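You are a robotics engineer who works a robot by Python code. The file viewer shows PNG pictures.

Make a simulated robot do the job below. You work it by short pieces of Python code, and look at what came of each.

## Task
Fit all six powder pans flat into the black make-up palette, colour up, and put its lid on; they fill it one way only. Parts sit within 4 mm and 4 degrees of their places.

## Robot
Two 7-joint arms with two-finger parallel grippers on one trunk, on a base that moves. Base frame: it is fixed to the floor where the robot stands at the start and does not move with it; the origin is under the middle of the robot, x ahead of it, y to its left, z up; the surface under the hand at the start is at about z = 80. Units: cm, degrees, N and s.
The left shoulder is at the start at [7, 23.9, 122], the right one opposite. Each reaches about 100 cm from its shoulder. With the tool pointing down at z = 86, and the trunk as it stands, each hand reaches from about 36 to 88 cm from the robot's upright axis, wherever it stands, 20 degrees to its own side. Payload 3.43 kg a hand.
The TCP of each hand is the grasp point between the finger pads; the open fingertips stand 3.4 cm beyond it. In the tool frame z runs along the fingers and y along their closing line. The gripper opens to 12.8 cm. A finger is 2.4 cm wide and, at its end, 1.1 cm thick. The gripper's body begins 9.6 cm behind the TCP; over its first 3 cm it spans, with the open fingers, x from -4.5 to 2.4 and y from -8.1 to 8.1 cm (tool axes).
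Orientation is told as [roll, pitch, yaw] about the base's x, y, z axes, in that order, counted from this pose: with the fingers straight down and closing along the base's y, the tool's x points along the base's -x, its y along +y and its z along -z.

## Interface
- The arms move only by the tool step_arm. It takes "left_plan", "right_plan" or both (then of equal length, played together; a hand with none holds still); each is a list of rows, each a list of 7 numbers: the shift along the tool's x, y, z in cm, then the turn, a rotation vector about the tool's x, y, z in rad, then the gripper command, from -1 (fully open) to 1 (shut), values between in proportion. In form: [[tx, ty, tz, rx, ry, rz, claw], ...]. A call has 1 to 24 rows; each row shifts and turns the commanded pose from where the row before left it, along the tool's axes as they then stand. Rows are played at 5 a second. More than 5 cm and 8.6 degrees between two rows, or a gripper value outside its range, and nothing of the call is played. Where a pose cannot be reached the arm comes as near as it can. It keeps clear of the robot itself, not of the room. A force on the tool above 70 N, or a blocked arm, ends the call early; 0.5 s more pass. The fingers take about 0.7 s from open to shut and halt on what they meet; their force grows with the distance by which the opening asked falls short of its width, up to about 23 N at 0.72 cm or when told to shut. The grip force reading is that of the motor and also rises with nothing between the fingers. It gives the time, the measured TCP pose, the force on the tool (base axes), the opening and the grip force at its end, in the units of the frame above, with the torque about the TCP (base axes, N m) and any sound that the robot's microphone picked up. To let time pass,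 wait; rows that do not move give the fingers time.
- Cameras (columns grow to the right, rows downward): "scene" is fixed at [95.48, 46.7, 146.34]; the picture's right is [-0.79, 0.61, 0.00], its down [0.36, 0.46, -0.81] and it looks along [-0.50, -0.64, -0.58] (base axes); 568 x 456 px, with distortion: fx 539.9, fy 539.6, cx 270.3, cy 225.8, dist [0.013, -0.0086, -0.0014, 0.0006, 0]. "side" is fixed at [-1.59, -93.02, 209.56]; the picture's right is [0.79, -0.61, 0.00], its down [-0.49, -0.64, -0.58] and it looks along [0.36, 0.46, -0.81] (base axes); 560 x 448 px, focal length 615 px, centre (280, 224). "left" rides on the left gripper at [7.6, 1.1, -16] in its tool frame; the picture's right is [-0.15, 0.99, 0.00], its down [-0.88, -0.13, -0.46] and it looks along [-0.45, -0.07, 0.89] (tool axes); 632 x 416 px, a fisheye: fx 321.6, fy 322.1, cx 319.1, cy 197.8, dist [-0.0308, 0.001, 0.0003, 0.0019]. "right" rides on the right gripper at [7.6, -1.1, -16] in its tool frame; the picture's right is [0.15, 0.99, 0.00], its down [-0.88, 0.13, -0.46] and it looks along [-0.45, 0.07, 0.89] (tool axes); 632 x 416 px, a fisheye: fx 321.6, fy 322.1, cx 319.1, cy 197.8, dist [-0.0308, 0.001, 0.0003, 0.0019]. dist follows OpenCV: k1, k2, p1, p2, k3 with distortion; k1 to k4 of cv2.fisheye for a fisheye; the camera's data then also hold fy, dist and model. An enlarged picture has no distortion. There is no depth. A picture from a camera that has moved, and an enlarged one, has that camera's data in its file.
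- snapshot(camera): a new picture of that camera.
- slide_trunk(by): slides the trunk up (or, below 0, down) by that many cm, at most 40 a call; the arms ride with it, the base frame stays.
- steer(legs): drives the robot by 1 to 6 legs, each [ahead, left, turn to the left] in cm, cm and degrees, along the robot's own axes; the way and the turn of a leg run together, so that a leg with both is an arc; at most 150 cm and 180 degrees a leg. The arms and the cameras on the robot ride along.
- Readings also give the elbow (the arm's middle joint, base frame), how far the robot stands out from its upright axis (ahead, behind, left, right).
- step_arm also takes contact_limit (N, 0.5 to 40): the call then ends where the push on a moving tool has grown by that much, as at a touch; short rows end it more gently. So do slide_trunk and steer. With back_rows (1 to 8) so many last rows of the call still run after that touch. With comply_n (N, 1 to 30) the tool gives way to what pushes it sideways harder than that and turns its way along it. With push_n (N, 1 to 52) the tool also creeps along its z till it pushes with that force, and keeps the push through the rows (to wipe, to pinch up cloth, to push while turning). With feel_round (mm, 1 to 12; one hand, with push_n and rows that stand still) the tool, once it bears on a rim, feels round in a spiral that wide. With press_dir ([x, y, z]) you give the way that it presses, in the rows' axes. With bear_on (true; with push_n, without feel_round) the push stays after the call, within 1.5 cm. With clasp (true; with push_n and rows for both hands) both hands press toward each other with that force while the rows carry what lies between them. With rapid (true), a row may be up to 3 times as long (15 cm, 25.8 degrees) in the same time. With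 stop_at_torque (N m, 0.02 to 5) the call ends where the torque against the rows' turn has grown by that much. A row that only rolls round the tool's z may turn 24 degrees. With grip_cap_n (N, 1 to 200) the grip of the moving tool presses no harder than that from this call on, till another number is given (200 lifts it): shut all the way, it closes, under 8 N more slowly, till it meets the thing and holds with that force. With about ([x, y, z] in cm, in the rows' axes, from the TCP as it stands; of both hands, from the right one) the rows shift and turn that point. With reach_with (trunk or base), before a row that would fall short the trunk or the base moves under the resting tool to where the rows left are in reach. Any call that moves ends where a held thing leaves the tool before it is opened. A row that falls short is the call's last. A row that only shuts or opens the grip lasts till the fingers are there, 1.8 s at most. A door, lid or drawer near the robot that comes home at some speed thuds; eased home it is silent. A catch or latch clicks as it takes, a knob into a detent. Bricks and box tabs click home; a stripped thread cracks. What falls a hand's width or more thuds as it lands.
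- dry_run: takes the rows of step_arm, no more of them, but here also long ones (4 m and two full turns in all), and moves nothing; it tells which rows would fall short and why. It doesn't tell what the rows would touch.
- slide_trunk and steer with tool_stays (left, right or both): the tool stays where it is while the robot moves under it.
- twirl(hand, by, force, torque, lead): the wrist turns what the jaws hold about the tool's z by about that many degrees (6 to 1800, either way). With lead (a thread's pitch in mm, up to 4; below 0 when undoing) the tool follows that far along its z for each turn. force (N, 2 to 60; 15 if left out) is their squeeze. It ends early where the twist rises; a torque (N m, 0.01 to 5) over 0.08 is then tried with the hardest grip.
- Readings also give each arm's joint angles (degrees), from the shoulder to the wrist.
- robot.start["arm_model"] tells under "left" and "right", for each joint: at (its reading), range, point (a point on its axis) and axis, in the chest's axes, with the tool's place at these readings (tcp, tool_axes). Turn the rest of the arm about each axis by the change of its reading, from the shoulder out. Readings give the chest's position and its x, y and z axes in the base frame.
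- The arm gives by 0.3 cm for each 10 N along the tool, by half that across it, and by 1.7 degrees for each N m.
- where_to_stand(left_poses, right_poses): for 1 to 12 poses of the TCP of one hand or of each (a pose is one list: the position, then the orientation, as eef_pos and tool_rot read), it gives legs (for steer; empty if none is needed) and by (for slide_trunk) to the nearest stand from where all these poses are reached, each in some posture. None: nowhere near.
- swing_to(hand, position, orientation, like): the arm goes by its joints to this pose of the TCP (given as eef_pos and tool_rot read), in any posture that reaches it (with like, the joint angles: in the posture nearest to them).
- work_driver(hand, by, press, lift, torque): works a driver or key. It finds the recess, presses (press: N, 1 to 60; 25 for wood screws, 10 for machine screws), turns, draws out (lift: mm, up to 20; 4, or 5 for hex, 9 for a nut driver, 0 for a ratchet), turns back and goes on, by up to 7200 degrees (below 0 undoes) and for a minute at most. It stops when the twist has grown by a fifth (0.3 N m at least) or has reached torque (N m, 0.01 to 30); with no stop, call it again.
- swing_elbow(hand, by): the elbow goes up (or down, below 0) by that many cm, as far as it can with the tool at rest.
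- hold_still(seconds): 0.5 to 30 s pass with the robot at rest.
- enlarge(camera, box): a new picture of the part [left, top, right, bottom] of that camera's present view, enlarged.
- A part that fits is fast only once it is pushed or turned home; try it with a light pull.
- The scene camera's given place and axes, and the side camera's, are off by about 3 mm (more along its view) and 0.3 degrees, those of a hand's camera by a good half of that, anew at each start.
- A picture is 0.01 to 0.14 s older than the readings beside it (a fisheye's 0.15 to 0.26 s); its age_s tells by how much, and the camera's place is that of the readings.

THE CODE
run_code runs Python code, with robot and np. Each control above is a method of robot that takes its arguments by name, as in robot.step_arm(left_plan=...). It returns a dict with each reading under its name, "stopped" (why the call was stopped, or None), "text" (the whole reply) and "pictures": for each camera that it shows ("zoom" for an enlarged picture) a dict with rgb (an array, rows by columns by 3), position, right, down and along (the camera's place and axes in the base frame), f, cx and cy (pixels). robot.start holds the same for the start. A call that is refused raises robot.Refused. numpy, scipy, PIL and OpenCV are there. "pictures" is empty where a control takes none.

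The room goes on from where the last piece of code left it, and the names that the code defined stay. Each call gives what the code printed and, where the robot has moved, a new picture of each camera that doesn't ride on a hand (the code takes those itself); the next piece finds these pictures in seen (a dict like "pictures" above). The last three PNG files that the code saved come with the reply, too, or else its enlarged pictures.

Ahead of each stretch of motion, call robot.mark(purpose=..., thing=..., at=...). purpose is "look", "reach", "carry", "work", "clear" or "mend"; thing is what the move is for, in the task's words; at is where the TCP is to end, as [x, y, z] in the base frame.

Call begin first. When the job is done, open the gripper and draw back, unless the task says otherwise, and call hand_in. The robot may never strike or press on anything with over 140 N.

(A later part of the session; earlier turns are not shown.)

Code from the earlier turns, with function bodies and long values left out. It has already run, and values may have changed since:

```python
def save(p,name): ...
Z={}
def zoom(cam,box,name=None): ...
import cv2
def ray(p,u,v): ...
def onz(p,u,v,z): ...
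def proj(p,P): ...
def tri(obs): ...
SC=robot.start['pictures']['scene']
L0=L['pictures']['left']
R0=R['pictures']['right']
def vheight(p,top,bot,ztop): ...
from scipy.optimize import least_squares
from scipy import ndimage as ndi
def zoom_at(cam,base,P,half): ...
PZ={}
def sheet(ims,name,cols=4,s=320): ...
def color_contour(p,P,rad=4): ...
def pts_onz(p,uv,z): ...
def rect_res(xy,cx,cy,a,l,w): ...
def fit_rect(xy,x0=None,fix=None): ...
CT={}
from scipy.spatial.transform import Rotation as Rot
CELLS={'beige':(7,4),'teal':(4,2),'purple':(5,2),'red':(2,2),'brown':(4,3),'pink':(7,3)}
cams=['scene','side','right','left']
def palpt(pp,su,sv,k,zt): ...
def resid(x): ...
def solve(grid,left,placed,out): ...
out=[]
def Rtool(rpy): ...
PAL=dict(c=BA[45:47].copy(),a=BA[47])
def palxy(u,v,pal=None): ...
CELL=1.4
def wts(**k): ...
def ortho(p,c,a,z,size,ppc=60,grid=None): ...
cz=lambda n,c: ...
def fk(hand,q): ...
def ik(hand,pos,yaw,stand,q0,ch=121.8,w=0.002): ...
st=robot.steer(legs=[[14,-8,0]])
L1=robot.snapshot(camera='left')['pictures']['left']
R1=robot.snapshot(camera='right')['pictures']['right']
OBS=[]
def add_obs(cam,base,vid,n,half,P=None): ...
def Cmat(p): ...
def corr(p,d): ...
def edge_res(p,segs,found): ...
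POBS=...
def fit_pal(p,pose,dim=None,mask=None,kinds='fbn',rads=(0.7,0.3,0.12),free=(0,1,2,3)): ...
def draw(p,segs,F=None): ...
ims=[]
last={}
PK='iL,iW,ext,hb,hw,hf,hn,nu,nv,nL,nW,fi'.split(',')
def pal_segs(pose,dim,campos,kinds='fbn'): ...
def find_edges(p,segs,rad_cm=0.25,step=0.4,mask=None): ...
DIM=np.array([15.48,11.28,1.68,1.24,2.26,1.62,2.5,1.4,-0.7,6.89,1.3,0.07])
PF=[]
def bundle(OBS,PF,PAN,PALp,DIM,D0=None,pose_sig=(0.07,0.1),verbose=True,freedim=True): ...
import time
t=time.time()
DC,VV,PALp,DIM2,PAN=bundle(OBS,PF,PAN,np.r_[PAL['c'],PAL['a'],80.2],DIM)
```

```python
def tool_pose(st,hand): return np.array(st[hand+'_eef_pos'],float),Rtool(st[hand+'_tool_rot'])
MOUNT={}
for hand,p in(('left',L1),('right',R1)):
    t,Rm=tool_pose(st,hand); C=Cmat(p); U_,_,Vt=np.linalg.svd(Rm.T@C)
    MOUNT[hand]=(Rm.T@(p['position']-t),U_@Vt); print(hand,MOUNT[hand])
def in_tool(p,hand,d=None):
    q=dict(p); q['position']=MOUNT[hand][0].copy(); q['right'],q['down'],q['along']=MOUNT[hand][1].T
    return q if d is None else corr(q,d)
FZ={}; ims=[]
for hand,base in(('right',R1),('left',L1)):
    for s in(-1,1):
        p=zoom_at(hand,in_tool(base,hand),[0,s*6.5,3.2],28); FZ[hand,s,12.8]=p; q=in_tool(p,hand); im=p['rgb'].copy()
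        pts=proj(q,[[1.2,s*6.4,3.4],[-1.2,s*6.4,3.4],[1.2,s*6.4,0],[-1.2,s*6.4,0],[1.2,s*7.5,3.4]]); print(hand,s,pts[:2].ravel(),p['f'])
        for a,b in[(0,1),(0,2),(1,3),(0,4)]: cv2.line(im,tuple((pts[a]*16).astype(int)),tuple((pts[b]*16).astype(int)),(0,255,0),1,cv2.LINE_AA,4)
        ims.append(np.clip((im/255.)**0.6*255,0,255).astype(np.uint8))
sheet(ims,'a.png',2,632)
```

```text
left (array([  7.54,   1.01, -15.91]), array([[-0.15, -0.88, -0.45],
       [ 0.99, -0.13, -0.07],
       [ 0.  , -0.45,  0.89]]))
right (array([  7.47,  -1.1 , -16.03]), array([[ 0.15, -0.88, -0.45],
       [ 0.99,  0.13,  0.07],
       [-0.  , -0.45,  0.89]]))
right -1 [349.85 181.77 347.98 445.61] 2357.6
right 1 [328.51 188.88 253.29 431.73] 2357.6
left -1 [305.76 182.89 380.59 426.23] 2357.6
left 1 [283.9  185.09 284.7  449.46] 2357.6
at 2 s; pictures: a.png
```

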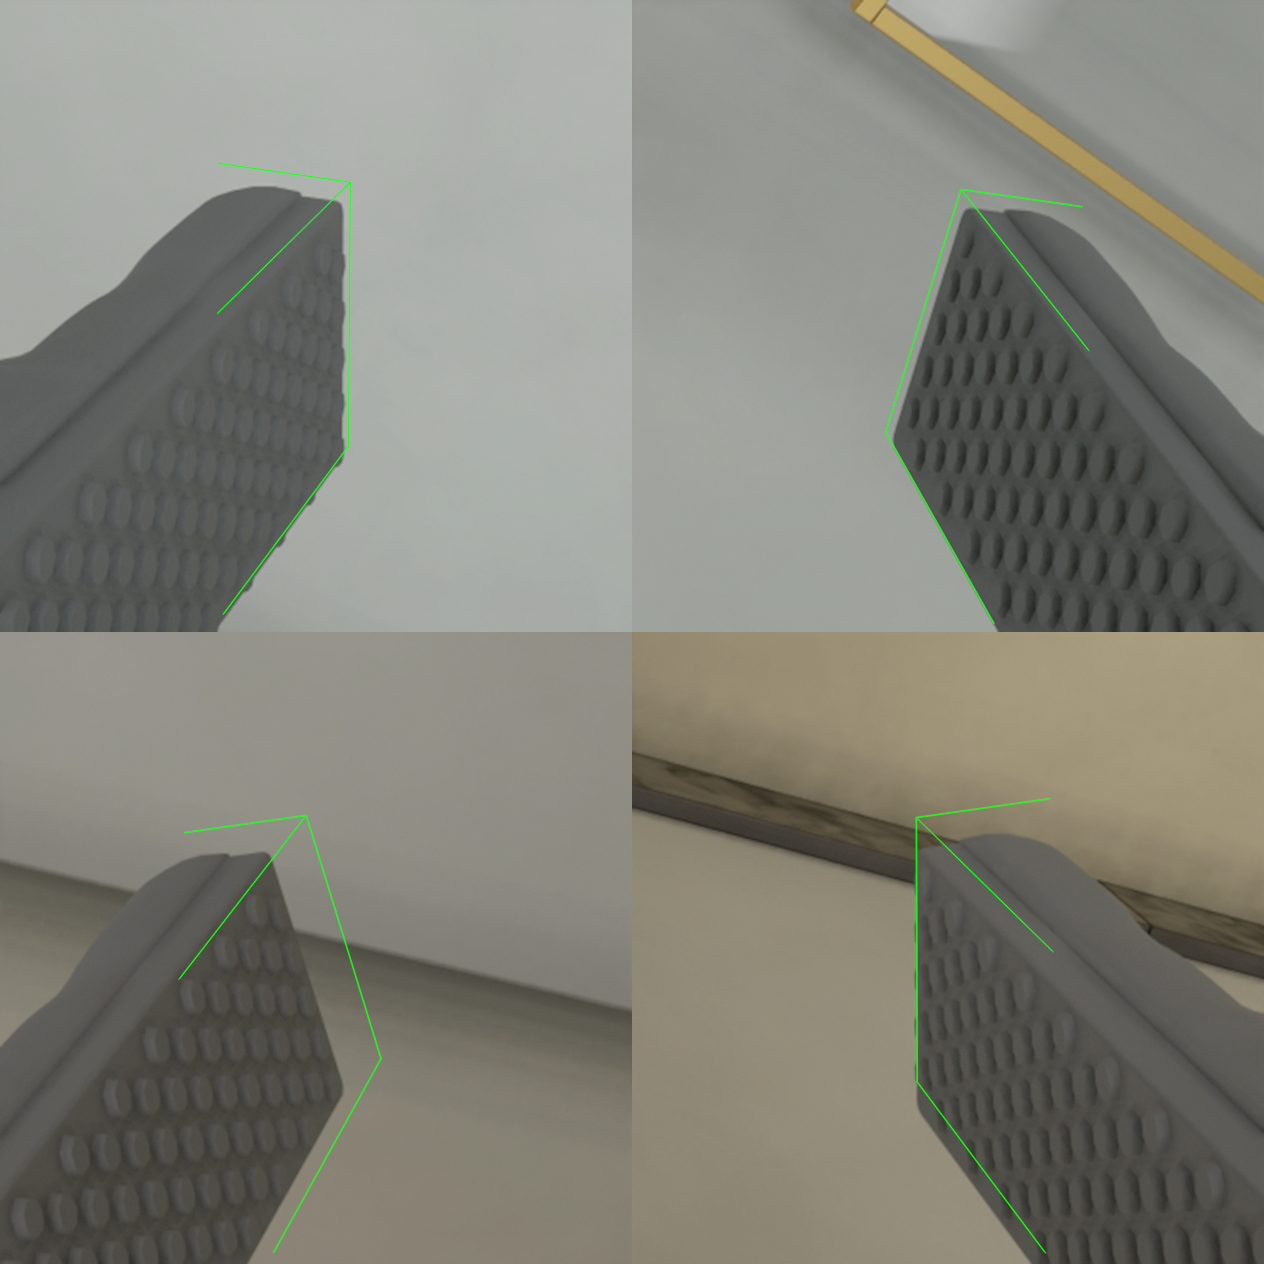

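```python
s=robot.snapshot(camera='left'); print(list(s.keys())); print(s['pictures']['left']['position'],L1['position'],Z['L1pal']['position'],st['left_eef_pos'])
print(np.degrees(Rot.from_matrix(Cmat(L1)@Cmat(L0).T).as_rotvec()),np.degrees(Rot.from_matrix(Cmat(R1)@Cmat(R0).T).as_rotvec()))
print(L1['position']-L0['position'],R1['position']-R0['position'])
print(np.array(st['left_eef_pos'])-robot.start['left_eef_pos'],np.array(st['right_eef_pos'])-robot.start['right_eef_pos'])
from scipy.interpolate import PchipInterpolator
CMD={'left':dict(p=np.array(st['left_eef_pos'],float),R=Rtool([0,0,0.]),yaw=0.,w=12.8),'right':dict(p=np.array(st['right_eef_pos'],float),R=Rtool([0,0,0.]),yaw=0.,w=12.8)}
def gcmd(w): return float(np.clip(1-2*w/12.8,-1,1))
def path(hand,wps,n=None,vmax=3.6,amax=7.0,smooth=0.12):
    """wps: list of [x,y,z,yaw,opening]; eased, corner-rounded samples"""
    c=CMD[hand]; W=np.array([[*c['p'],c['yaw'],c['w']]]+[list(w) for w in wps],float)
    d=np.maximum(np.linalg.norm(np.diff(W[:,:3],axis=0),axis=1)/vmax,np.abs(np.diff(W[:,3]))/amax)+0.3
    s=np.r_[0,np.cumsum(d)]; T=s[-1]; ss=np.linspace(0,T,400)
    D=np.array([np.interp(ss,s,W[:,k]) for k in range(5)]).T
    if len(W)>2:
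        sg=min(smooth*400,400*0.35*min(d[0],d[-1])/T); pad=int(4*sg)+1
        E=np.r_[2*D[0]-D[pad:0:-1],D,2*D[-1]-D[-2:-pad-2:-1]]; D=ndi.gaussian_filter1d(E,sg,axis=0)[pad:-pad]
    n=n or min(24,int(np.ceil(T*1.15))+2)
    t=np.linspace(0,1,1001); r=min(0.4,2.5/n); v=np.minimum(1,np.minimum(t,1-t)/r); e=np.cumsum(v); e/=e[-1]
    e=np.interp(np.arange(1,n+1)/n,t,e)
    out=np.array([np.interp(e*T,ss,D[:,k]) for k in range(5)]).T; out[-1]=W[-1]
    return out
TILT={'left':np.zeros(2),'right':np.zeros(2)}
def to_rows(hand,S):
    c=CMD[hand]; p=c['p'].copy(); Rm=c['R'].copy(); rows=[]
    for x,y,z,yaw,w in S:
        R2=Rtool([0,0,yaw])@Rot.from_rotvec(np.radians([*TILT[hand],0])).as_matrix(); q=np.array([x,y,z])
        rows.append([*map(float,Rm.T@(q-p)),*map(float,Rot.from_matrix(Rm.T@R2).as_rotvec()),gcmd(w)]); p,Rm=q,R2
    return rows,dict(p=p,R=Rm,yaw=S[-1][3],w=S[-1][4])
def brief(r,hands):
    print('stopped:',r['stopped'],'clock',r['clock'])
    for h in hands: print(h,'cmd',CMD[h]['p'],round(CMD[h]['yaw'],2),'| read',r[h+'_eef_pos'],r[h+'_tool_rot'],'F',r[h+'_wrist_force'],'T',r[h+'_ft_torque'],'w',r[h+'_grip_width'],r[h+'_finger_force'],'j',r[h+'_joint angles'],'el',r[h+'_elbow'])
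    t=r['text'].split('\n'); print([l for l in t if not any(l.startswith(k) for k in('left_','right_','clock','trunk','robot x','stands','chest'))])
def play(left=None,right=None,dry=False,**kw):
    global st
    S={h:np.array(s,float) for h,s in(('left',left),('right',right)) if s is not None}; n=max(len(s) for s in S.values()); args={}; new={}
    for h,s in S.items():
        s=np.r_[s,np.repeat(s[-1:],n-len(s),0)]; args[h+'_plan'],new[h]=to_rows(h,s)
    if dry: print(n,robot.dry_run(**args)['text']); return
    st=robot.step_arm(**args,**kw)
    for h in S: CMD[h]=new[h]
    brief(st,list(S)); return st
ZT=80.0
yp=np.degrees(PAN['purple'][2])-90
Sr=path('right',[[59.2,-70,97,yp*0.85,10],[*PAN['purple'][:2],ZT+0.7+3.4+3.5,yp,9.2]],n=16)
Sl=path('left',[[52,10,108,70,12.8]],n=16)
print(Sr); play(left=Sl,right=Sr,dry=True)
```

```text
['stopped', 'text', 'taken', 'pictures']
[ 75.28  -3.07 127.43] [ 75.28  -3.07 127.43] [ 75.28  -3.07 127.43] [82.76, -4.02, 111.49]
[ 0.09  0.19 -0.03] [0.18 0.07 0.01]
[13.65 -8.43 -0.27] [13.67 -8.37 -0.19]
[13.53 -8.38 -0.06] [13.71 -8.41 -0.09]
[[ 59.51 -47.97 105.3   -0.55  12.74]
 [ 59.49 -49.47 104.74  -2.18  12.55]
 [ 59.46 -51.82 103.85  -4.75  12.26]
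 [ 59.42 -54.3  102.92  -7.45  11.95]
 [ 59.39 -56.78 101.98 -10.15  11.64]
 [ 59.35 -59.25 101.05 -12.84  11.34]
 [ 59.32 -61.72 100.11 -15.53  11.03]
 [ 59.28 -64.16  99.13 -18.17  10.73]
 [ 59.25 -66.5   98.05 -20.66  10.43]
 [ 59.22 -68.63  96.76 -22.85  10.16]
 [ 59.19 -70.5   95.18 -24.62   9.92]
 [ 59.16 -72.1   93.32 -26.     9.71]
 [ 59.14 -73.53  91.29 -27.13   9.52]
 [ 59.11 -74.83  89.29 -28.1    9.34]
 [ 59.1  -75.63  88.02 -28.7    9.24]
 [ 59.09 -75.89  87.6  -28.89   9.2 ]]
16 every row is in reach
at 2 s; pictures: scene, side
```

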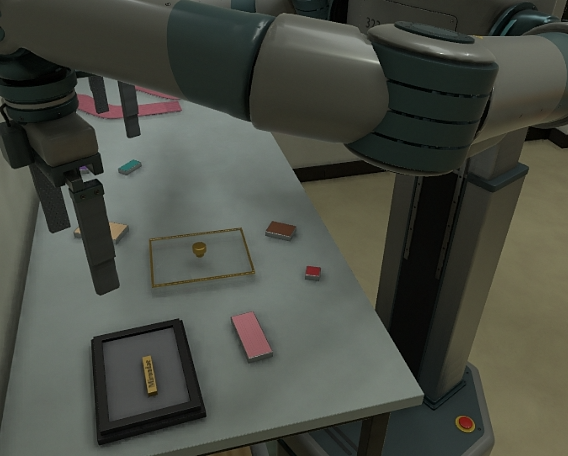

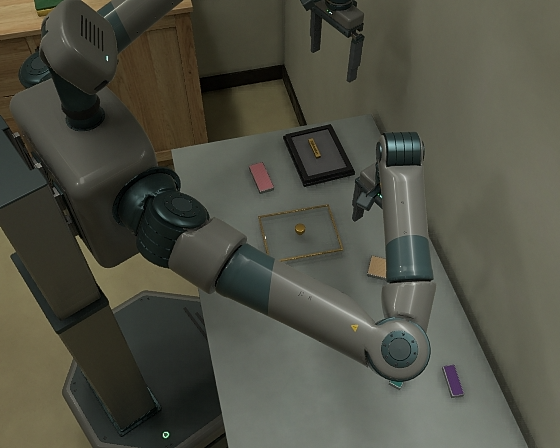

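```python
robot.mark(purpose='reach',thing='purple powder pan',at=[59.1,-75.9,87.6])
play(left=Sl,right=Sr)
R2=robot.snapshot(camera='right')['pictures']['right']; L2=robot.snapshot(camera='left')['pictures']['left']
save(R2,'a.png'); save(L2,'b.png')
```

```text
stopped: None clock 6.6
left cmd [ 52.  10. 108.] 70.0 | read [52.09, 10.23, 108.32] [0.0, -0.3, 70.1] F [-0.3, -0.1, 0.4] T [-0.01, -0.01, 0.03] w 12.81 0.0 j [108.8, 45.7, -90.9, 140.3, -72.1, 88.2, -15.7] el [51.04, 43.93, 132.05]
right cmd [ 59.09 -75.89  87.6 ] -28.89 | read [58.9, -75.96, 87.91] [0.0, 0.2, -28.8] F [-0.3, 0.3, -0.4] T [-0.02, 0.01, -0.05] w 9.3 0.0 j [45.2, 86.2, -57.6, 90.7, -92.8, 77.8, -147.1] el [25.78, -74.77, 119.14]
["left joints allow a turn about the tool's z of: [160.0, -210.0]", "right joints allow a turn about the tool's z of: [320.0, -20.0]"]
at 7 s; pictures: scene, side, a.png, b.png
```

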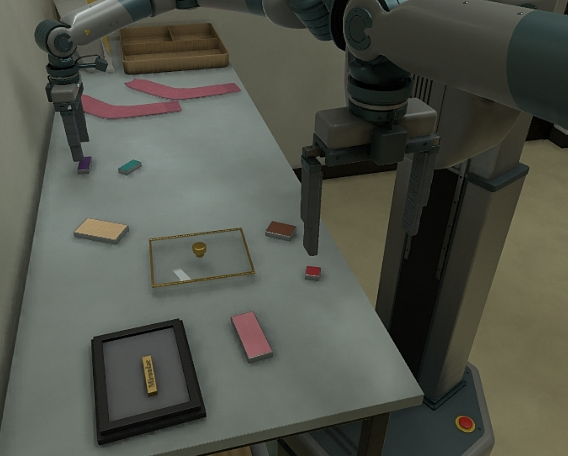

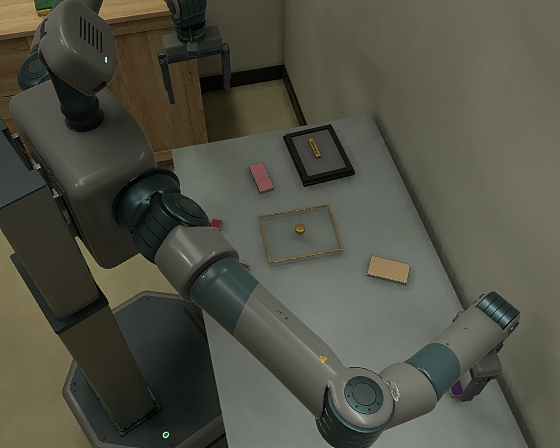

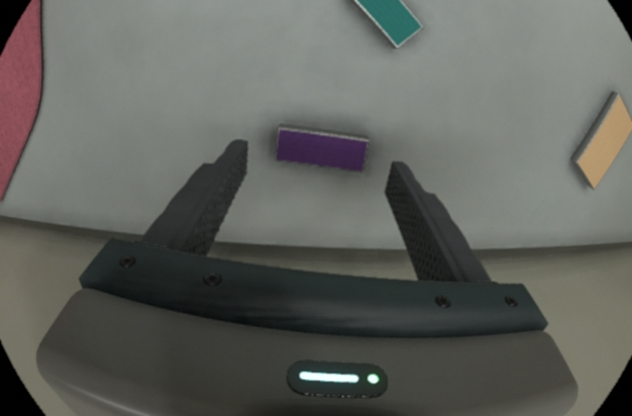

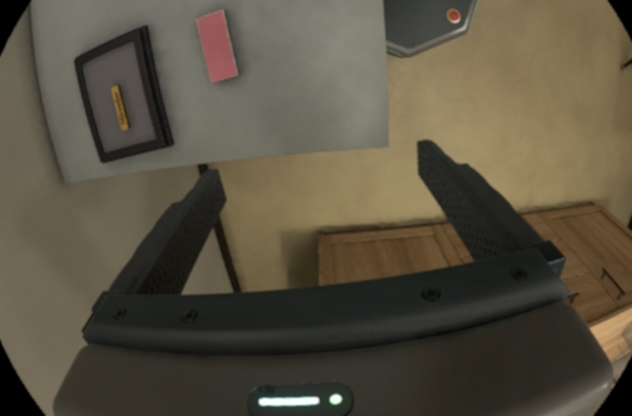

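```python
NOM={}
for hand,sy in(('left',1),('right',-1)):
    al=np.array([-7.6,-1.1*sy,15.0]); al/=np.linalg.norm(al); rt=np.array([-1.1*sy,7.6,0]); rt/=np.linalg.norm(rt); dn=np.cross(al,rt)
    NOM[hand]=(np.array([7.6,1.1*sy,-16.]),np.c_[rt,dn,al]); print(hand,np.degrees(Rot.from_matrix(NOM[hand][1].T@MOUNT[hand][1]).as_rotvec()))
MOUNT={h:NOM[h] for h in NOM}
for s in(-1,1): FZ['right',s,9.3]=zoom_at('right',in_tool(R2,'right'),[0,s*4.75,3.2],28)
def finger_segs(s,w,b=1.15,dl=0.0,taper=0.0):
    y=s*(w/2+dl)
    return {('t',s):(np.array([b-0.25,y,3.4]),np.array([-b+0.25,y,3.4]),np.array([0,s*1.,0])),
            ('e',s):(np.array([b,y+s*0.07,3.4]),np.array([b,y+s*0.25,3.4]),np.array([-1.,0,0])),
            ('r',s):(np.array([-b,y,3.1]),np.array([-b,y,1.2]),np.array([1.,0,0]))}
def dark_edges(p,segs,rad=45,N=14):
    g=cv2.GaussianBlur(p['rgb'].astype(np.float32).mean(2),(0,0),1.0); H,W=g.shape; out={}
    for key,(A,B,inw) in segs.items():
        pts=[]
        for s in np.linspace(0,1,N):
            P=A+(B-A)*s; q,q2,q3=proj(p,[P,P+(B-A)*.05,P+inw*.1]); t=(q2-q)/np.linalg.norm(q2-q); n=np.array([-t[1],t[0]]); n*=np.sign(n@(q3-q))
            ds=np.arange(-rad,rad,0.25); X=q[0]+ds*n[0]; Y=q[1]+ds*n[1]
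            if X.min()<1 or Y.min()<1 or X.max()>W-2 or Y.max()>H-2: continue
            gr=-ndi.gaussian_filter1d(ndi.map_coordinates(g,[Y,X],order=1),4,order=1,mode='nearest'); pts.append(q+n*ds[np.argmax(gr)])
        if pts: out[key]=np.array(pts)
    return out
def fit_mount(hand,keys,dl=None,d0=None):
    d=np.zeros(6) if d0 is None else d0.copy(); b=1.15; dd=0.0 if dl is None else dl; U=np.r_[1,1,1,[180/np.pi]*3]
    for rad in(45,15,8):
        F={k:dark_edges(in_tool(FZ[k],hand,d),finger_segs(k[1],k[2],b,dd),rad) for k in keys}
        def f(y):
            r=[y[:6]*U/[.17,.17,.3,.17,.17,.17],[(y[6]-1.15)/0.1,(y[7]-(dl or 0))/(0.1 if dl is None else 1e-4)]]
            for k in keys: r.append(edge_res(in_tool(FZ[k],hand,y[:6]),finger_segs(k[1],k[2],y[6],y[7]),F[k])/0.02)
            return np.concatenate(r)
        s=least_squares(f,np.r_[d,b,dd],loss='soft_l1'); d=s.x[:6]; b,dd=s.x[6:]
    print(hand,(d*U).round(3).tolist(),'b',round(b,3),'dl',round(dd,3),'rms',np.sqrt((s.fun[8:]**2).mean())*0.02)
    return d,b,dd,F
kr=[k for k in FZ if k[0]=='right']; kl=[k for k in FZ if k[0]=='left']
dR,b,dd,F=fit_mount('right',kr); dR0,*_=fit_mount('right',kr,dl=0.0); dL0,*_=fit_mount('left',kl,dl=0.0)
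sheet([draw(in_tool(FZ[k],'right',dR),finger_segs(k[1],k[2],b,dd),F[k]) for k in kr],'a.png',2,500)
def pan_in_tool(p,hand,d,n,guess,uv=None,tilt=False):
    """pose of the pan's coloured face in tool axes: x,y,angle,z"""
    q=in_tool(p,hand,d)
    if uv is None: uv=color_contour(q,guess)
    size=(CELLS[n][0]*CELL-INS,CELLS[n][1]*CELL-INS)
    r0,_=fit_rect(pts_onz(q,uv,guess[2])[:,:2])
    def f(y):
        qq=q
        if tilt:
            Rm=Rot.from_rotvec([y[4],y[5],0]).as_matrix().T; c=np.array([y[0],y[1],y[3]]); qq=dict(q); qq['position']=Rm@(q['position']-c)+c
            for k in('right','down','along'): qq[k]=Rm@q[k]
        return rect_res(pts_onz(qq,uv,y[3])[:,:2],*y[:3],*size)
    s=least_squares(f,np.r_[r0[:3],guess[2],[0,0] if tilt else []],loss='cauchy',f_scale=0.01); y=s.x.copy(); y[2]=np.degrees(y[2]); y[4:]=np.degrees(y[4:])
    return y,np.median(np.abs(s.fun)),r0[3:]
CELL=1.405; INS=0.395
pp=zoom_at('right',in_tool(R2,'right'),[0,0,6.5],56)
for d in(dR,dR0,np.zeros(6)): print(pan_in_tool(pp,'right',d,'purple',[0,0,6.5]),pan_in_tool(pp,'right',d,'purple',[0,0,6.5],tilt=True)[0])
for n,h in[('purple',56),('teal',45),('beige',50)]: add_obs('right',R2,'right2',n,h)
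add_obs('left',L2,'left2','pink',44);
```

```text
left [ 0.07 -0.13  0.14]
right [ 0.07  0.13 -0.19]
right [-0.021, -0.035, 0.091, -0.014, 0.123, -0.096] b 1.162 dl 0.024 rms 0.007621337942038853
right [-0.019, -0.043, 0.179, -0.014, 0.118, -0.098] b 1.157 dl 0.0 rms 0.007845486674040388
left [0.304, -0.27, 0.631, 0.048, -0.693, 0.442] b 1.177 dl 0.0 rms 0.016213179708138067
(array([-0.01,  0.23, 89.94,  6.85]), np.float64(0.0026896484819778355), array([6.52, 2.38])) [-0.02  0.23 90.06  6.86  0.34 -0.39]
(array([-0.05,  0.24, 89.94,  6.93]), np.float64(0.002712268821809971), array([6.5 , 2.37])) [-0.05  0.24 90.06  6.94  0.35 -0.39]
(array([ -0.  ,   0.2 , -89.94,   6.75]), np.float64(0.0027200331751475737), array([6.55, 2.39])) [ -0.     0.21 -89.8    6.76   0.41  -0.38]
right purple [ 58.94 -75.65] 61.21 [6.56 2.39] 0.001
right teal [ 50.68 -67.78] 21.9 [4.91 2.39] 0.001
right beige [ 67.11 -46.7 ] -53.63 [9.37 5.19] 0.001
left pink [60.08 -3.77] 72.24 [9.52 3.88] 0.001
at 7 s; pictures: a.png
```

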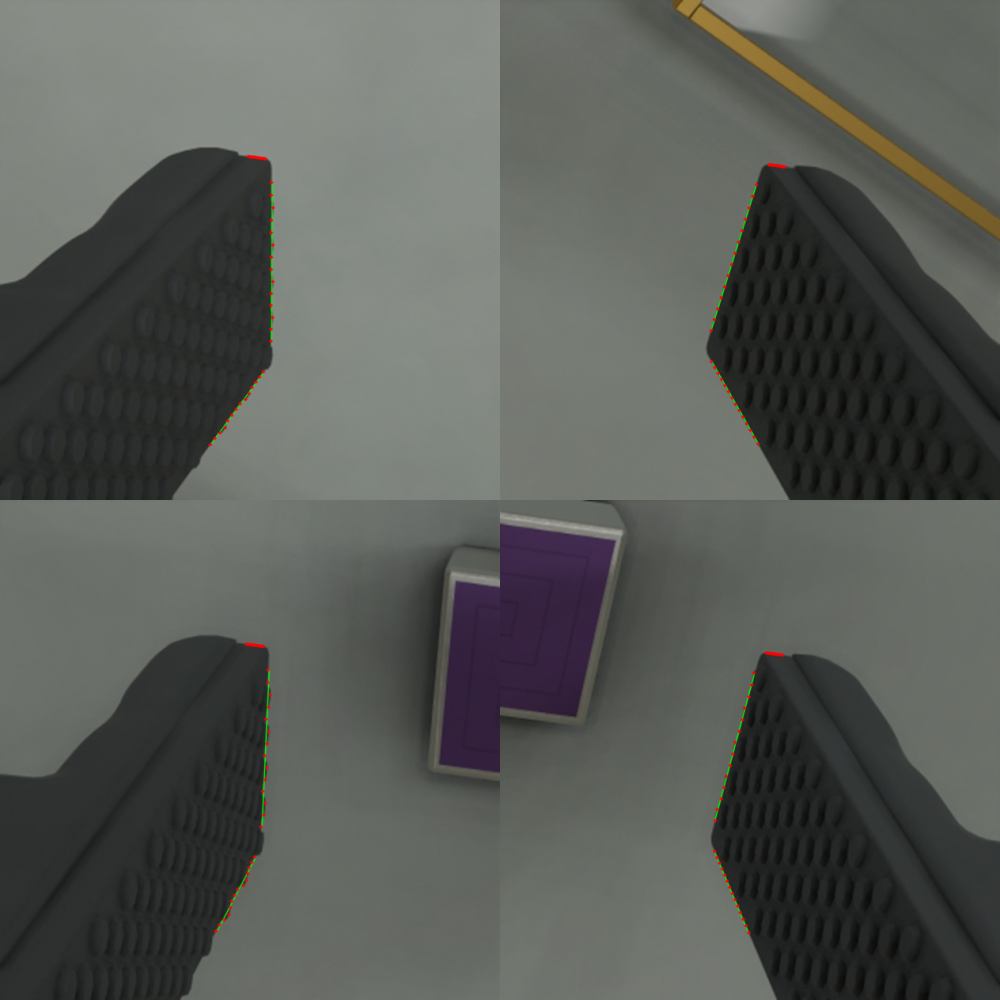

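```python
OBS=[o for o in OBS if not(o[1]=='right2' and o[2]=='teal')]
DM={'right':dR,'left':dL0}
def tool_to_base(hand,v): return CMD[hand]['p']+Rtool([0,0,CMD[hand]['yaw']])@np.array(v,float)
def grasp(hand,y,g,width,along_long,xoff=0.0,cap=12):
    ang=(y[2]-(90 if along_long else 0)+90)%180-90      # turn about tool z (down) = minus yaw
    P=tool_to_base(hand,[y[0]-xoff,y[1],y[3]-(3.4-g)]); yaw=CMD[hand]['yaw']-ang
    c=CMD[hand]; mid=np.r_[P[:2],P[2]+1.2]
    S=path(hand,[[*mid,yaw,width+1.3],[*P,yaw,width+1.0]],n=5)
    S=np.r_[S,[S[-1]],[[*P,yaw,0]],[[*P,yaw,0]]]
    return S
y,_,_=pan_in_tool(pp,'right',dR,'purple',[0,0,6.5])
S=grasp('right',y,0.45,6.8,True); print(S)
robot.mark(purpose='reach',thing='purple powder pan',at=S[-1,:3].tolist())
play(right=S,grip_cap_n=12)
R3=robot.snapshot(camera='right')['pictures']['right']
pp=zoom_at('right',in_tool(R3,'right'),[0,0,3],76); save(pp,'a.png')
print(pan_in_tool(pp,'right',dR,'purple',[0,0,2.95]),pan_in_tool(pp,'right',dR,'purple',[0,0,2.95],tilt=True)[0])
save(zoom_at('scene',SC,[59.1,-75.6,81.5],24),'b.png')
```

```text
[[ 59.11 -75.87  87.24 -28.89   9.05]
 [ 59.16 -75.79  86.16 -28.86   8.61]
 [ 59.21 -75.71  84.8  -28.84   8.09]
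 [ 59.22 -75.7   83.97 -28.84   7.87]
 [ 59.22 -75.7   83.7  -28.84   7.8 ]
 [ 59.22 -75.7   83.7  -28.84   7.8 ]
 [ 59.22 -75.7   83.7  -28.84   0.  ]
 [ 59.22 -75.7   83.7  -28.84   0.  ]]
stopped: None clock 9.0
right cmd [ 59.22 -75.7   83.7 ] -28.84 | read [58.92, -75.65, 83.89] [0.0, 0.1, -28.7] F [0.3, -0.5, 0.4] T [0.01, -0.05, -0.03] w 6.87 11.0 j [46.3, 84.6, -64.2, 89.4, -93.8, 72.3, -146.6] el [26.54, -74.44, 118.33]
["right joints allow a turn about the tool's z of: [310.0, -20.0]"]
(array([-0.2 ,  0.01, 89.91,  2.93]), np.float64(0.004539642982707259), array([6.6 , 2.42])) [-0.24  0.01 90.21  3.01  0.75 -0.97]
at 9 s; pictures: scene, side, a.png, b.png
```

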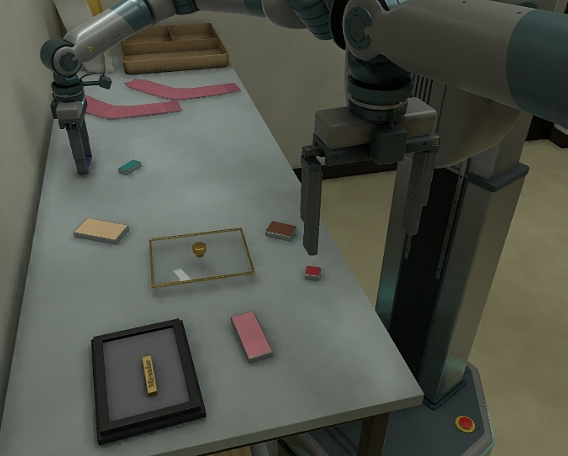

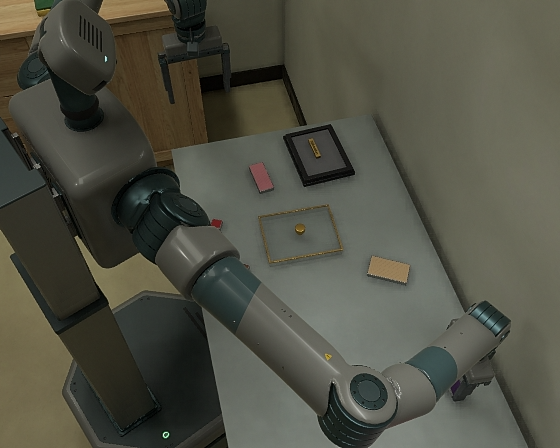

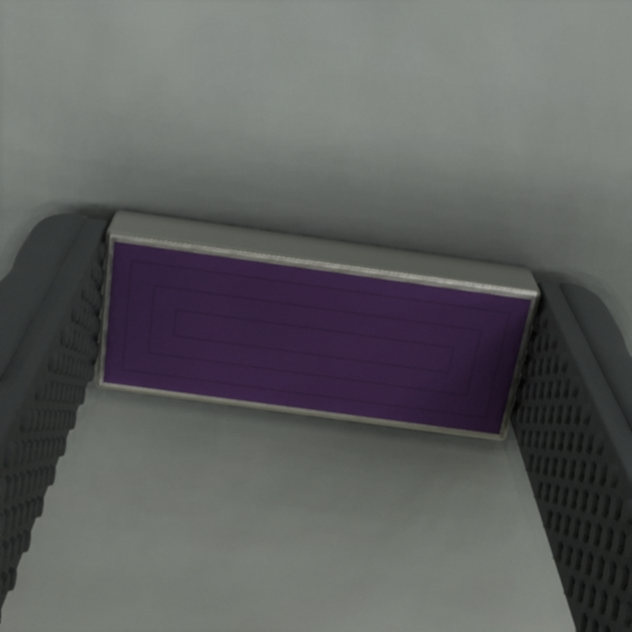

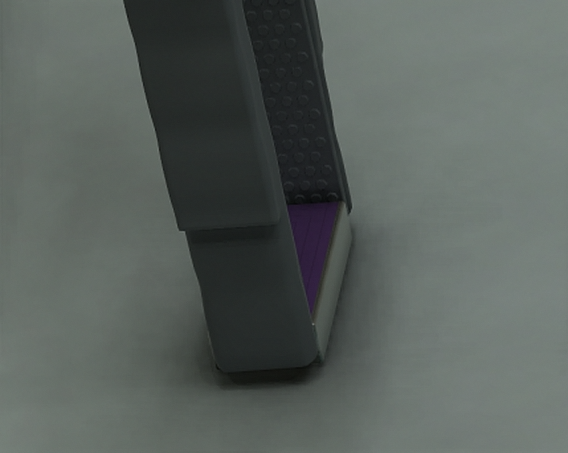

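```python
for s in(-1,1): FZ['right',s,6.87]=zoom_at('right',in_tool(R3,'right'),[0,s*3.5,3.2],28)
PAL=dict(c=PALp[:2].copy(),a=PALp[2])
SLOT={n:((i+a/2-5.5)*CELL,(j+b/2-4)*CELL,a>=b) for n,i,j,a,b in out[0]}
def place_xy(n,yaw,off):
    return palxy(*SLOT[n][:2])-(Rtool([0,0,yaw])@np.r_[off[:2],0])[:2]
ya=np.degrees(PAL['a'])-180
xy=place_xy('purple',ya,[-0.2,0.01]); c=CMD['right']
S=path('right',[[c['p'][0]+0.3,c['p'][1]+1,89.5,c['yaw']-1,0],[66,-45,92,-70,0],[xy[0]-0.5,xy[1]-2,90.5,ya+1,0],[*xy,87.2,ya,0]],n=24,vmax=3.6)
print(np.linalg.norm(np.diff(S[:,:3],axis=0),axis=1)); play(right=S,dry=True)
robot.mark(purpose='carry',thing='purple powder pan',at=[*xy,87.2])
play(right=S)
R4=robot.snapshot(camera='right')['pictures']['right']; save(R4,'a.png')
pp=zoom_at('right',in_tool(R4,'right'),[0,0,3],80); save(pp,'b.png')
print(pan_in_tool(pp,'right',dR,'purple',[0,0,2.95]),pan_in_tool(pp,'right',dR,'purple',[0,0,2.95],tilt=True)[0])
```

```text
[1.81 2.65 2.77 3.41 3.43 3.43 3.43 3.43 3.43 3.43 3.43 3.43 3.44 3.44 3.44 3.44 3.44 3.44 3.44 3.31 2.56 1.64 0.54]
24 every row is in reach
stopped: None clock 14.4
right cmd [ 73.61 -11.99  87.2 ] -110.12 | read [73.25, -11.7, 87.55] [-0.2, 0.1, -109.9] F [0.1, 0.1, -0.8] T [0.0, 0.02, 0.0] w 6.87 10.9 j [69.6, 18.5, -76.8, 94.1, -109.1, 97.2, 1.9] el [59.95, -42.7, 108.06]
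["right joints allow a turn about the tool's z of: [180.0, -170.0]"]
(array([-0.19, -0.01, 89.98,  2.9 ]), np.float64(0.002512317414713028), array([6.55, 2.42])) [-0.3   0.05 90.12  3.16  0.33 -2.19]
at 14 s; pictures: scene, side, a.png, b.png
```

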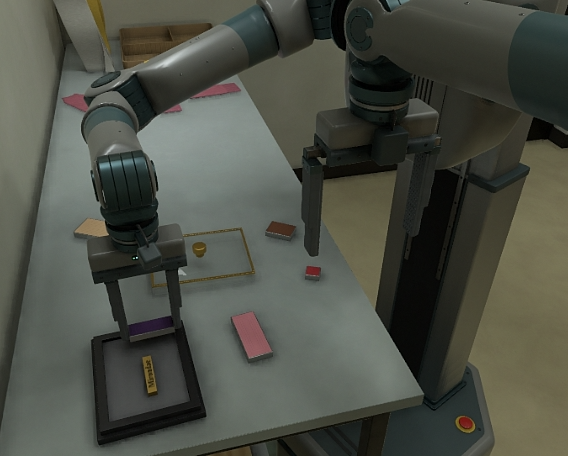

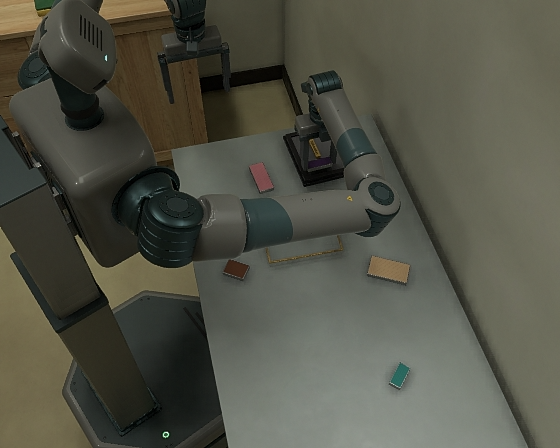

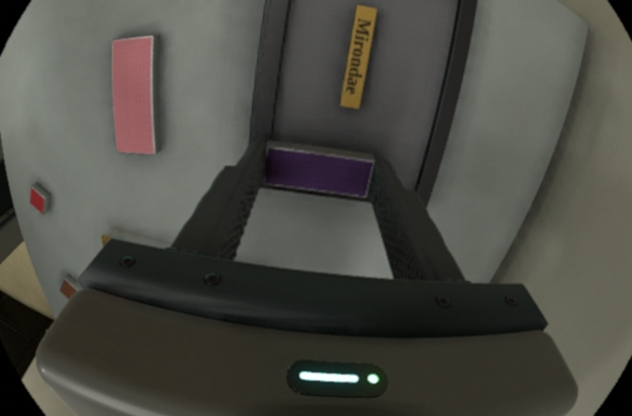

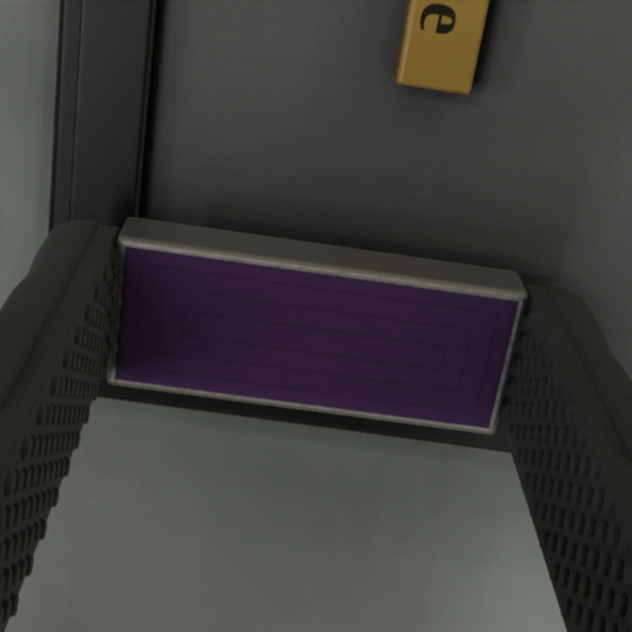

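```python
def in_cmd(p,hand,tilt=(0,0)):
    """camera as it stands if the tool were exactly at its commanded pose"""
    q=in_tool(p,hand,DM[hand]); Rm=Rtool([0,0,CMD[hand]['yaw']])@Rot.from_rotvec([tilt[0],tilt[1],0]).as_matrix()
    q['position']=CMD[hand]['p']+Rm@q['position']
    for k in('right','down','along'): q[k]=Rm@q[k]
    return q
def hit(o,P,lo,hi):
    d=P-o; d=np.where(np.abs(d)<1e-9,1e-9,d); t1=(np.array(lo)-o)/d; t2=(np.array(hi)-o)/d
    a=np.minimum(t1,t2).max(); b=np.maximum(t1,t2).min(); return a<b and a<0.999 and b>0
PLACED={}
def make_mask(hand,w,held=None,m=0.25):
    Rm=Rtool([0,0,CMD[hand]['yaw']]); p0=CMD[hand]['p'].copy()
    B=[([-5,-8.3,-14],[2.6,8.3,-9.0])]
    for s in(-1,1):
        for z0,z1,th in[(0,3.4+m,1.2),(-10,0.6,1.9)]:
            ys=sorted([s*(w/2-m),s*(w/2+th+m)]); B.append(([-1.3-m,ys[0],z0],[1.3+m,ys[1],z1]))
    if held is not None:
        (x,y,z),(lx,ly)=held; B.append(([x-lx/2-m,y-ly/2-m,z],[x+lx/2+m,y+ly/2+m,z+1.2]))
    def mask(P,p):
        o=Rm.T@(p['position']-p0); Q=Rm.T@(P-p0)
        if any(hit(o,Q,lo,hi) for lo,hi in B): return False
        pose=mask.pose; a=pose[2]; M=np.array([[np.cos(a),np.sin(a),0],[np.sin(a),-np.cos(a),0],[0,0,1]]); c=np.array([pose[0],pose[1],pose[3]])
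        o=M@(p['position']-c); Q=M@(P-c)
        for n in PLACED:
            u,v,lu=SLOT[n]; a_,b_=np.array(CELLS[n] if lu else CELLS[n][::-1])*CELL/2+0.1
            if hit(o,Q,[u-a_,v-b_,DIM[5]-0.3],[u+a_,v+b_,DIM[5]+1.25]): return False
        return True
    return mask
def tiles(hand,base,pose,size=110):
    q=in_cmd(base,hand); pl=dict(c=pose[:2],a=pose[2])
    P=np.array([[*palxy(u,v,pl),pose[3]+1.8] for u in np.linspace(-9.6,9.6,9) for v in np.linspace(-7.5,7.5,7)]); uv=proj(q,P)
    l,t=np.maximum(uv.min(0),0); r,b=np.minimum(uv.max(0),[632,300]); nx=int(np.ceil((r-l)/size)); ny=int(np.ceil((b-t)/size)); T=[]
    for x in np.linspace(l,r-size,nx):
        for y in np.linspace(t,max(t,b-size),ny): T.append(zoom(hand,[int(x),int(y),int(x)+size,int(y)+size]))
    return T
def fit_pal_cmd(T,hand,pose,mask,kinds='fbn',rads=(0.7,0.25,0.12),tsig=0.3,freedim=False):
    y=np.r_[pose,0,0,DIM]
    for rad in rads:
        mask.pose=y[:4]; F=[]
        for p in T:
            q=in_cmd(p,hand,y[4:6]); F.append(find_edges(q,pal_segs(y[:4],y[6:],q['position'],kinds),rad,mask=mask))
        nfree=18 if freedim and rad==rads[-1] else 6
        def f(v):
            yy=np.r_[v,y[nfree:]]; r=[np.degrees(yy[4:6])/tsig*0.05,(yy[6:]-DIM)/0.1*0.05]
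            for p,Fi in zip(T,F):
                if Fi: q=in_cmd(p,hand,yy[4:6]); r.append(edge_res(q,pal_segs(yy[:4],yy[6:],q['position'],kinds),Fi))
            return np.concatenate(r)
        s=least_squares(f,y[:nfree],loss='cauchy',f_scale=max(rad/5,0.03)); y[:nfree]=s.x
    rs={}
    for p,Fi in zip(T,F):
        q=in_cmd(p,hand,y[4:6]); sg=pal_segs(y[:4],y[6:],q['position'],kinds)
        for k in Fi: rs.setdefault(k,[]).extend(edge_res(q,sg,{k:Fi[k]}))
    print('pal',y[:2],'ang',round(np.degrees(y[2]),2),'z',round(y[3],2),'tilt',np.degrees(y[4:6]),{k[0]+str(k[1]):(len(v),round(float(np.median(v)),3)) for k,v in rs.items()})
    if freedim: print(dict(zip(PK,y[6:].round(3).tolist())))
    return y,F
DIM=DIM2.copy()
T4=tiles('right',R4,PALp); mk=make_mask('right',6.87,((-0.19,0,2.9),(2.6,6.8)))
y4,F4=fit_pal_cmd(T4,'right',PALp-[0,0,0,0.3],mk)
y4b,F4b=fit_pal_cmd(T4,'right',y4[:4],mk,freedim=True)
sheet([draw(in_cmd(p,'right',y4[4:6]),{},Fi) for p,Fi in zip(T4,F4)],'a.png',3,480)
```

```text
pal [77.86 -7.26] ang 69.61 z 79.54 tilt [-1.09 -0.01] {'n1': (8, 0.003), 'f3': (23, 0.053), 'b3': (25, -0.011), 'm3': (31, 0.005), 'n0': (4, 0.004), 'f2': (35, -0.002), 'n2': (22, 0.064)}
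pal [77.75 -7.22] ang 69.6 z 79.51 tilt [ 0.   -0.01] {'n1': (8, 0.001), 'f3': (23, 0.0), 'b3': (25, -0.0), 'm3': (31, -0.0), 'n0': (4, -0.0), 'f2': (35, -0.001), 'n2': (22, 0.001)}
{'iL': 15.487, 'iW': 11.284, 'ext': 1.817, 'hb': 1.268, 'hw': 2.324, 'hf': 1.837, 'hn': 2.607, 'nu': 1.406, 'nv': -0.72, 'nL': 6.939, 'nW': 1.264, 'fi': 0.115}
at 14 s; pictures: a.png
```

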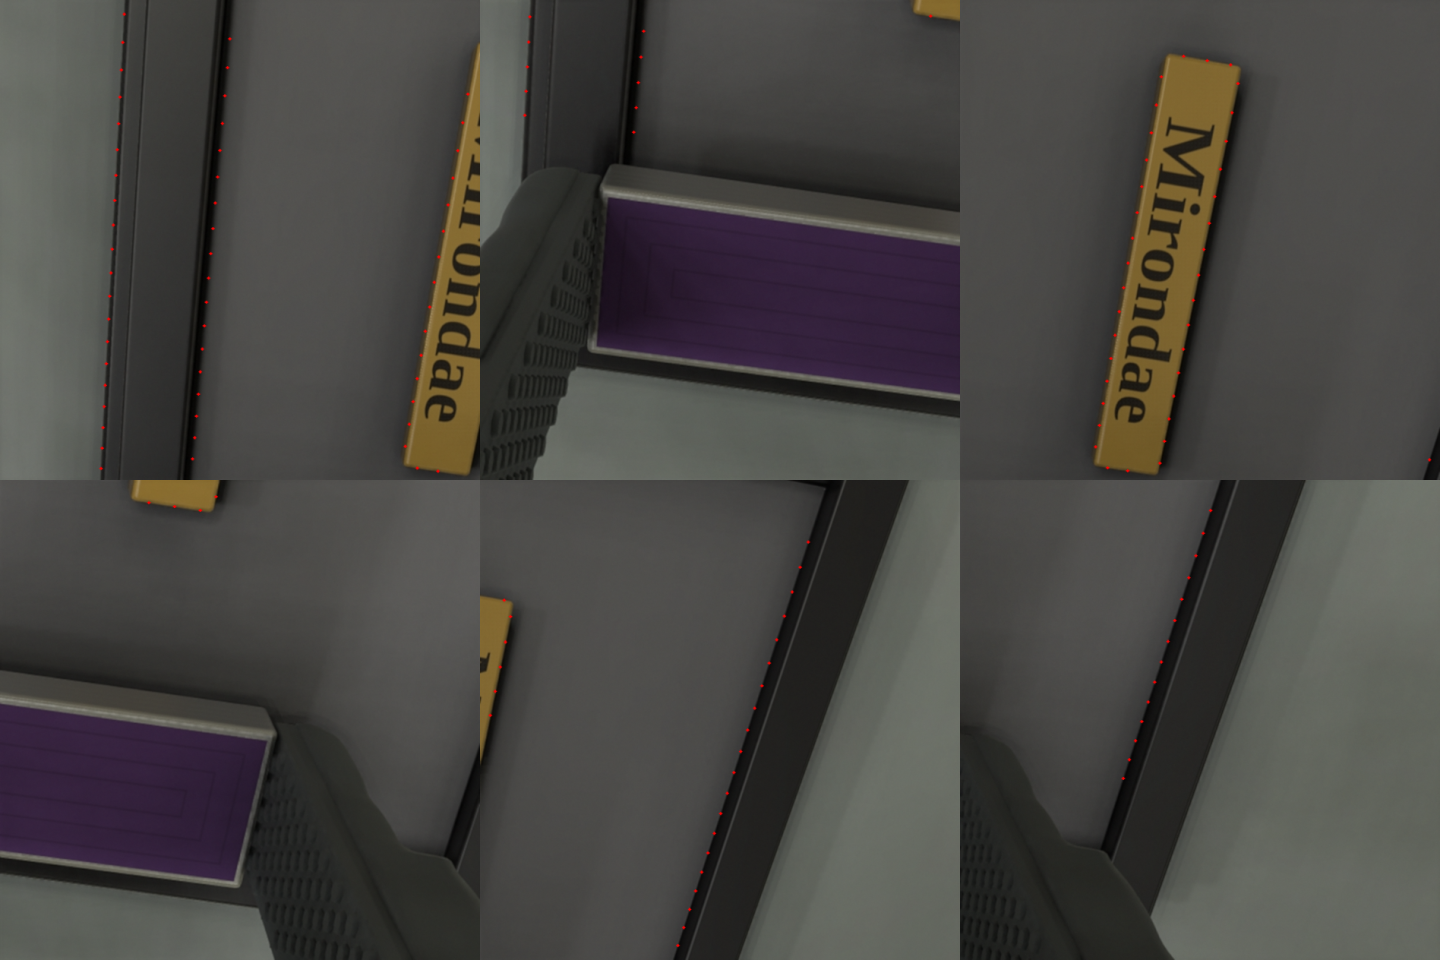

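```python
def gam(im,g=0.55): return np.clip((im/255.)**g*255*1.15,0,255).astype(np.uint8)
a=zoom('right',[425,0,485,60]); b_=zoom('right',[245,60,305,120]); c_=zoom('right',[325,65,385,125]); d_=zoom('left',[120,20,180,80])
sheet([gam(q['rgb']) for q in(a,b_,c_,d_)],'a.png',2,632)
e=zoom('scene',[85,385,145,445]); f_=zoom('scene',[160,375,220,435]); g_=zoom('side',[280,125,340,175])
sheet([gam(q['rgb']) for q in(e,f_,g_)],'b.png',2,568)
```

```text
at 14 s; pictures: a.png, b.png
```

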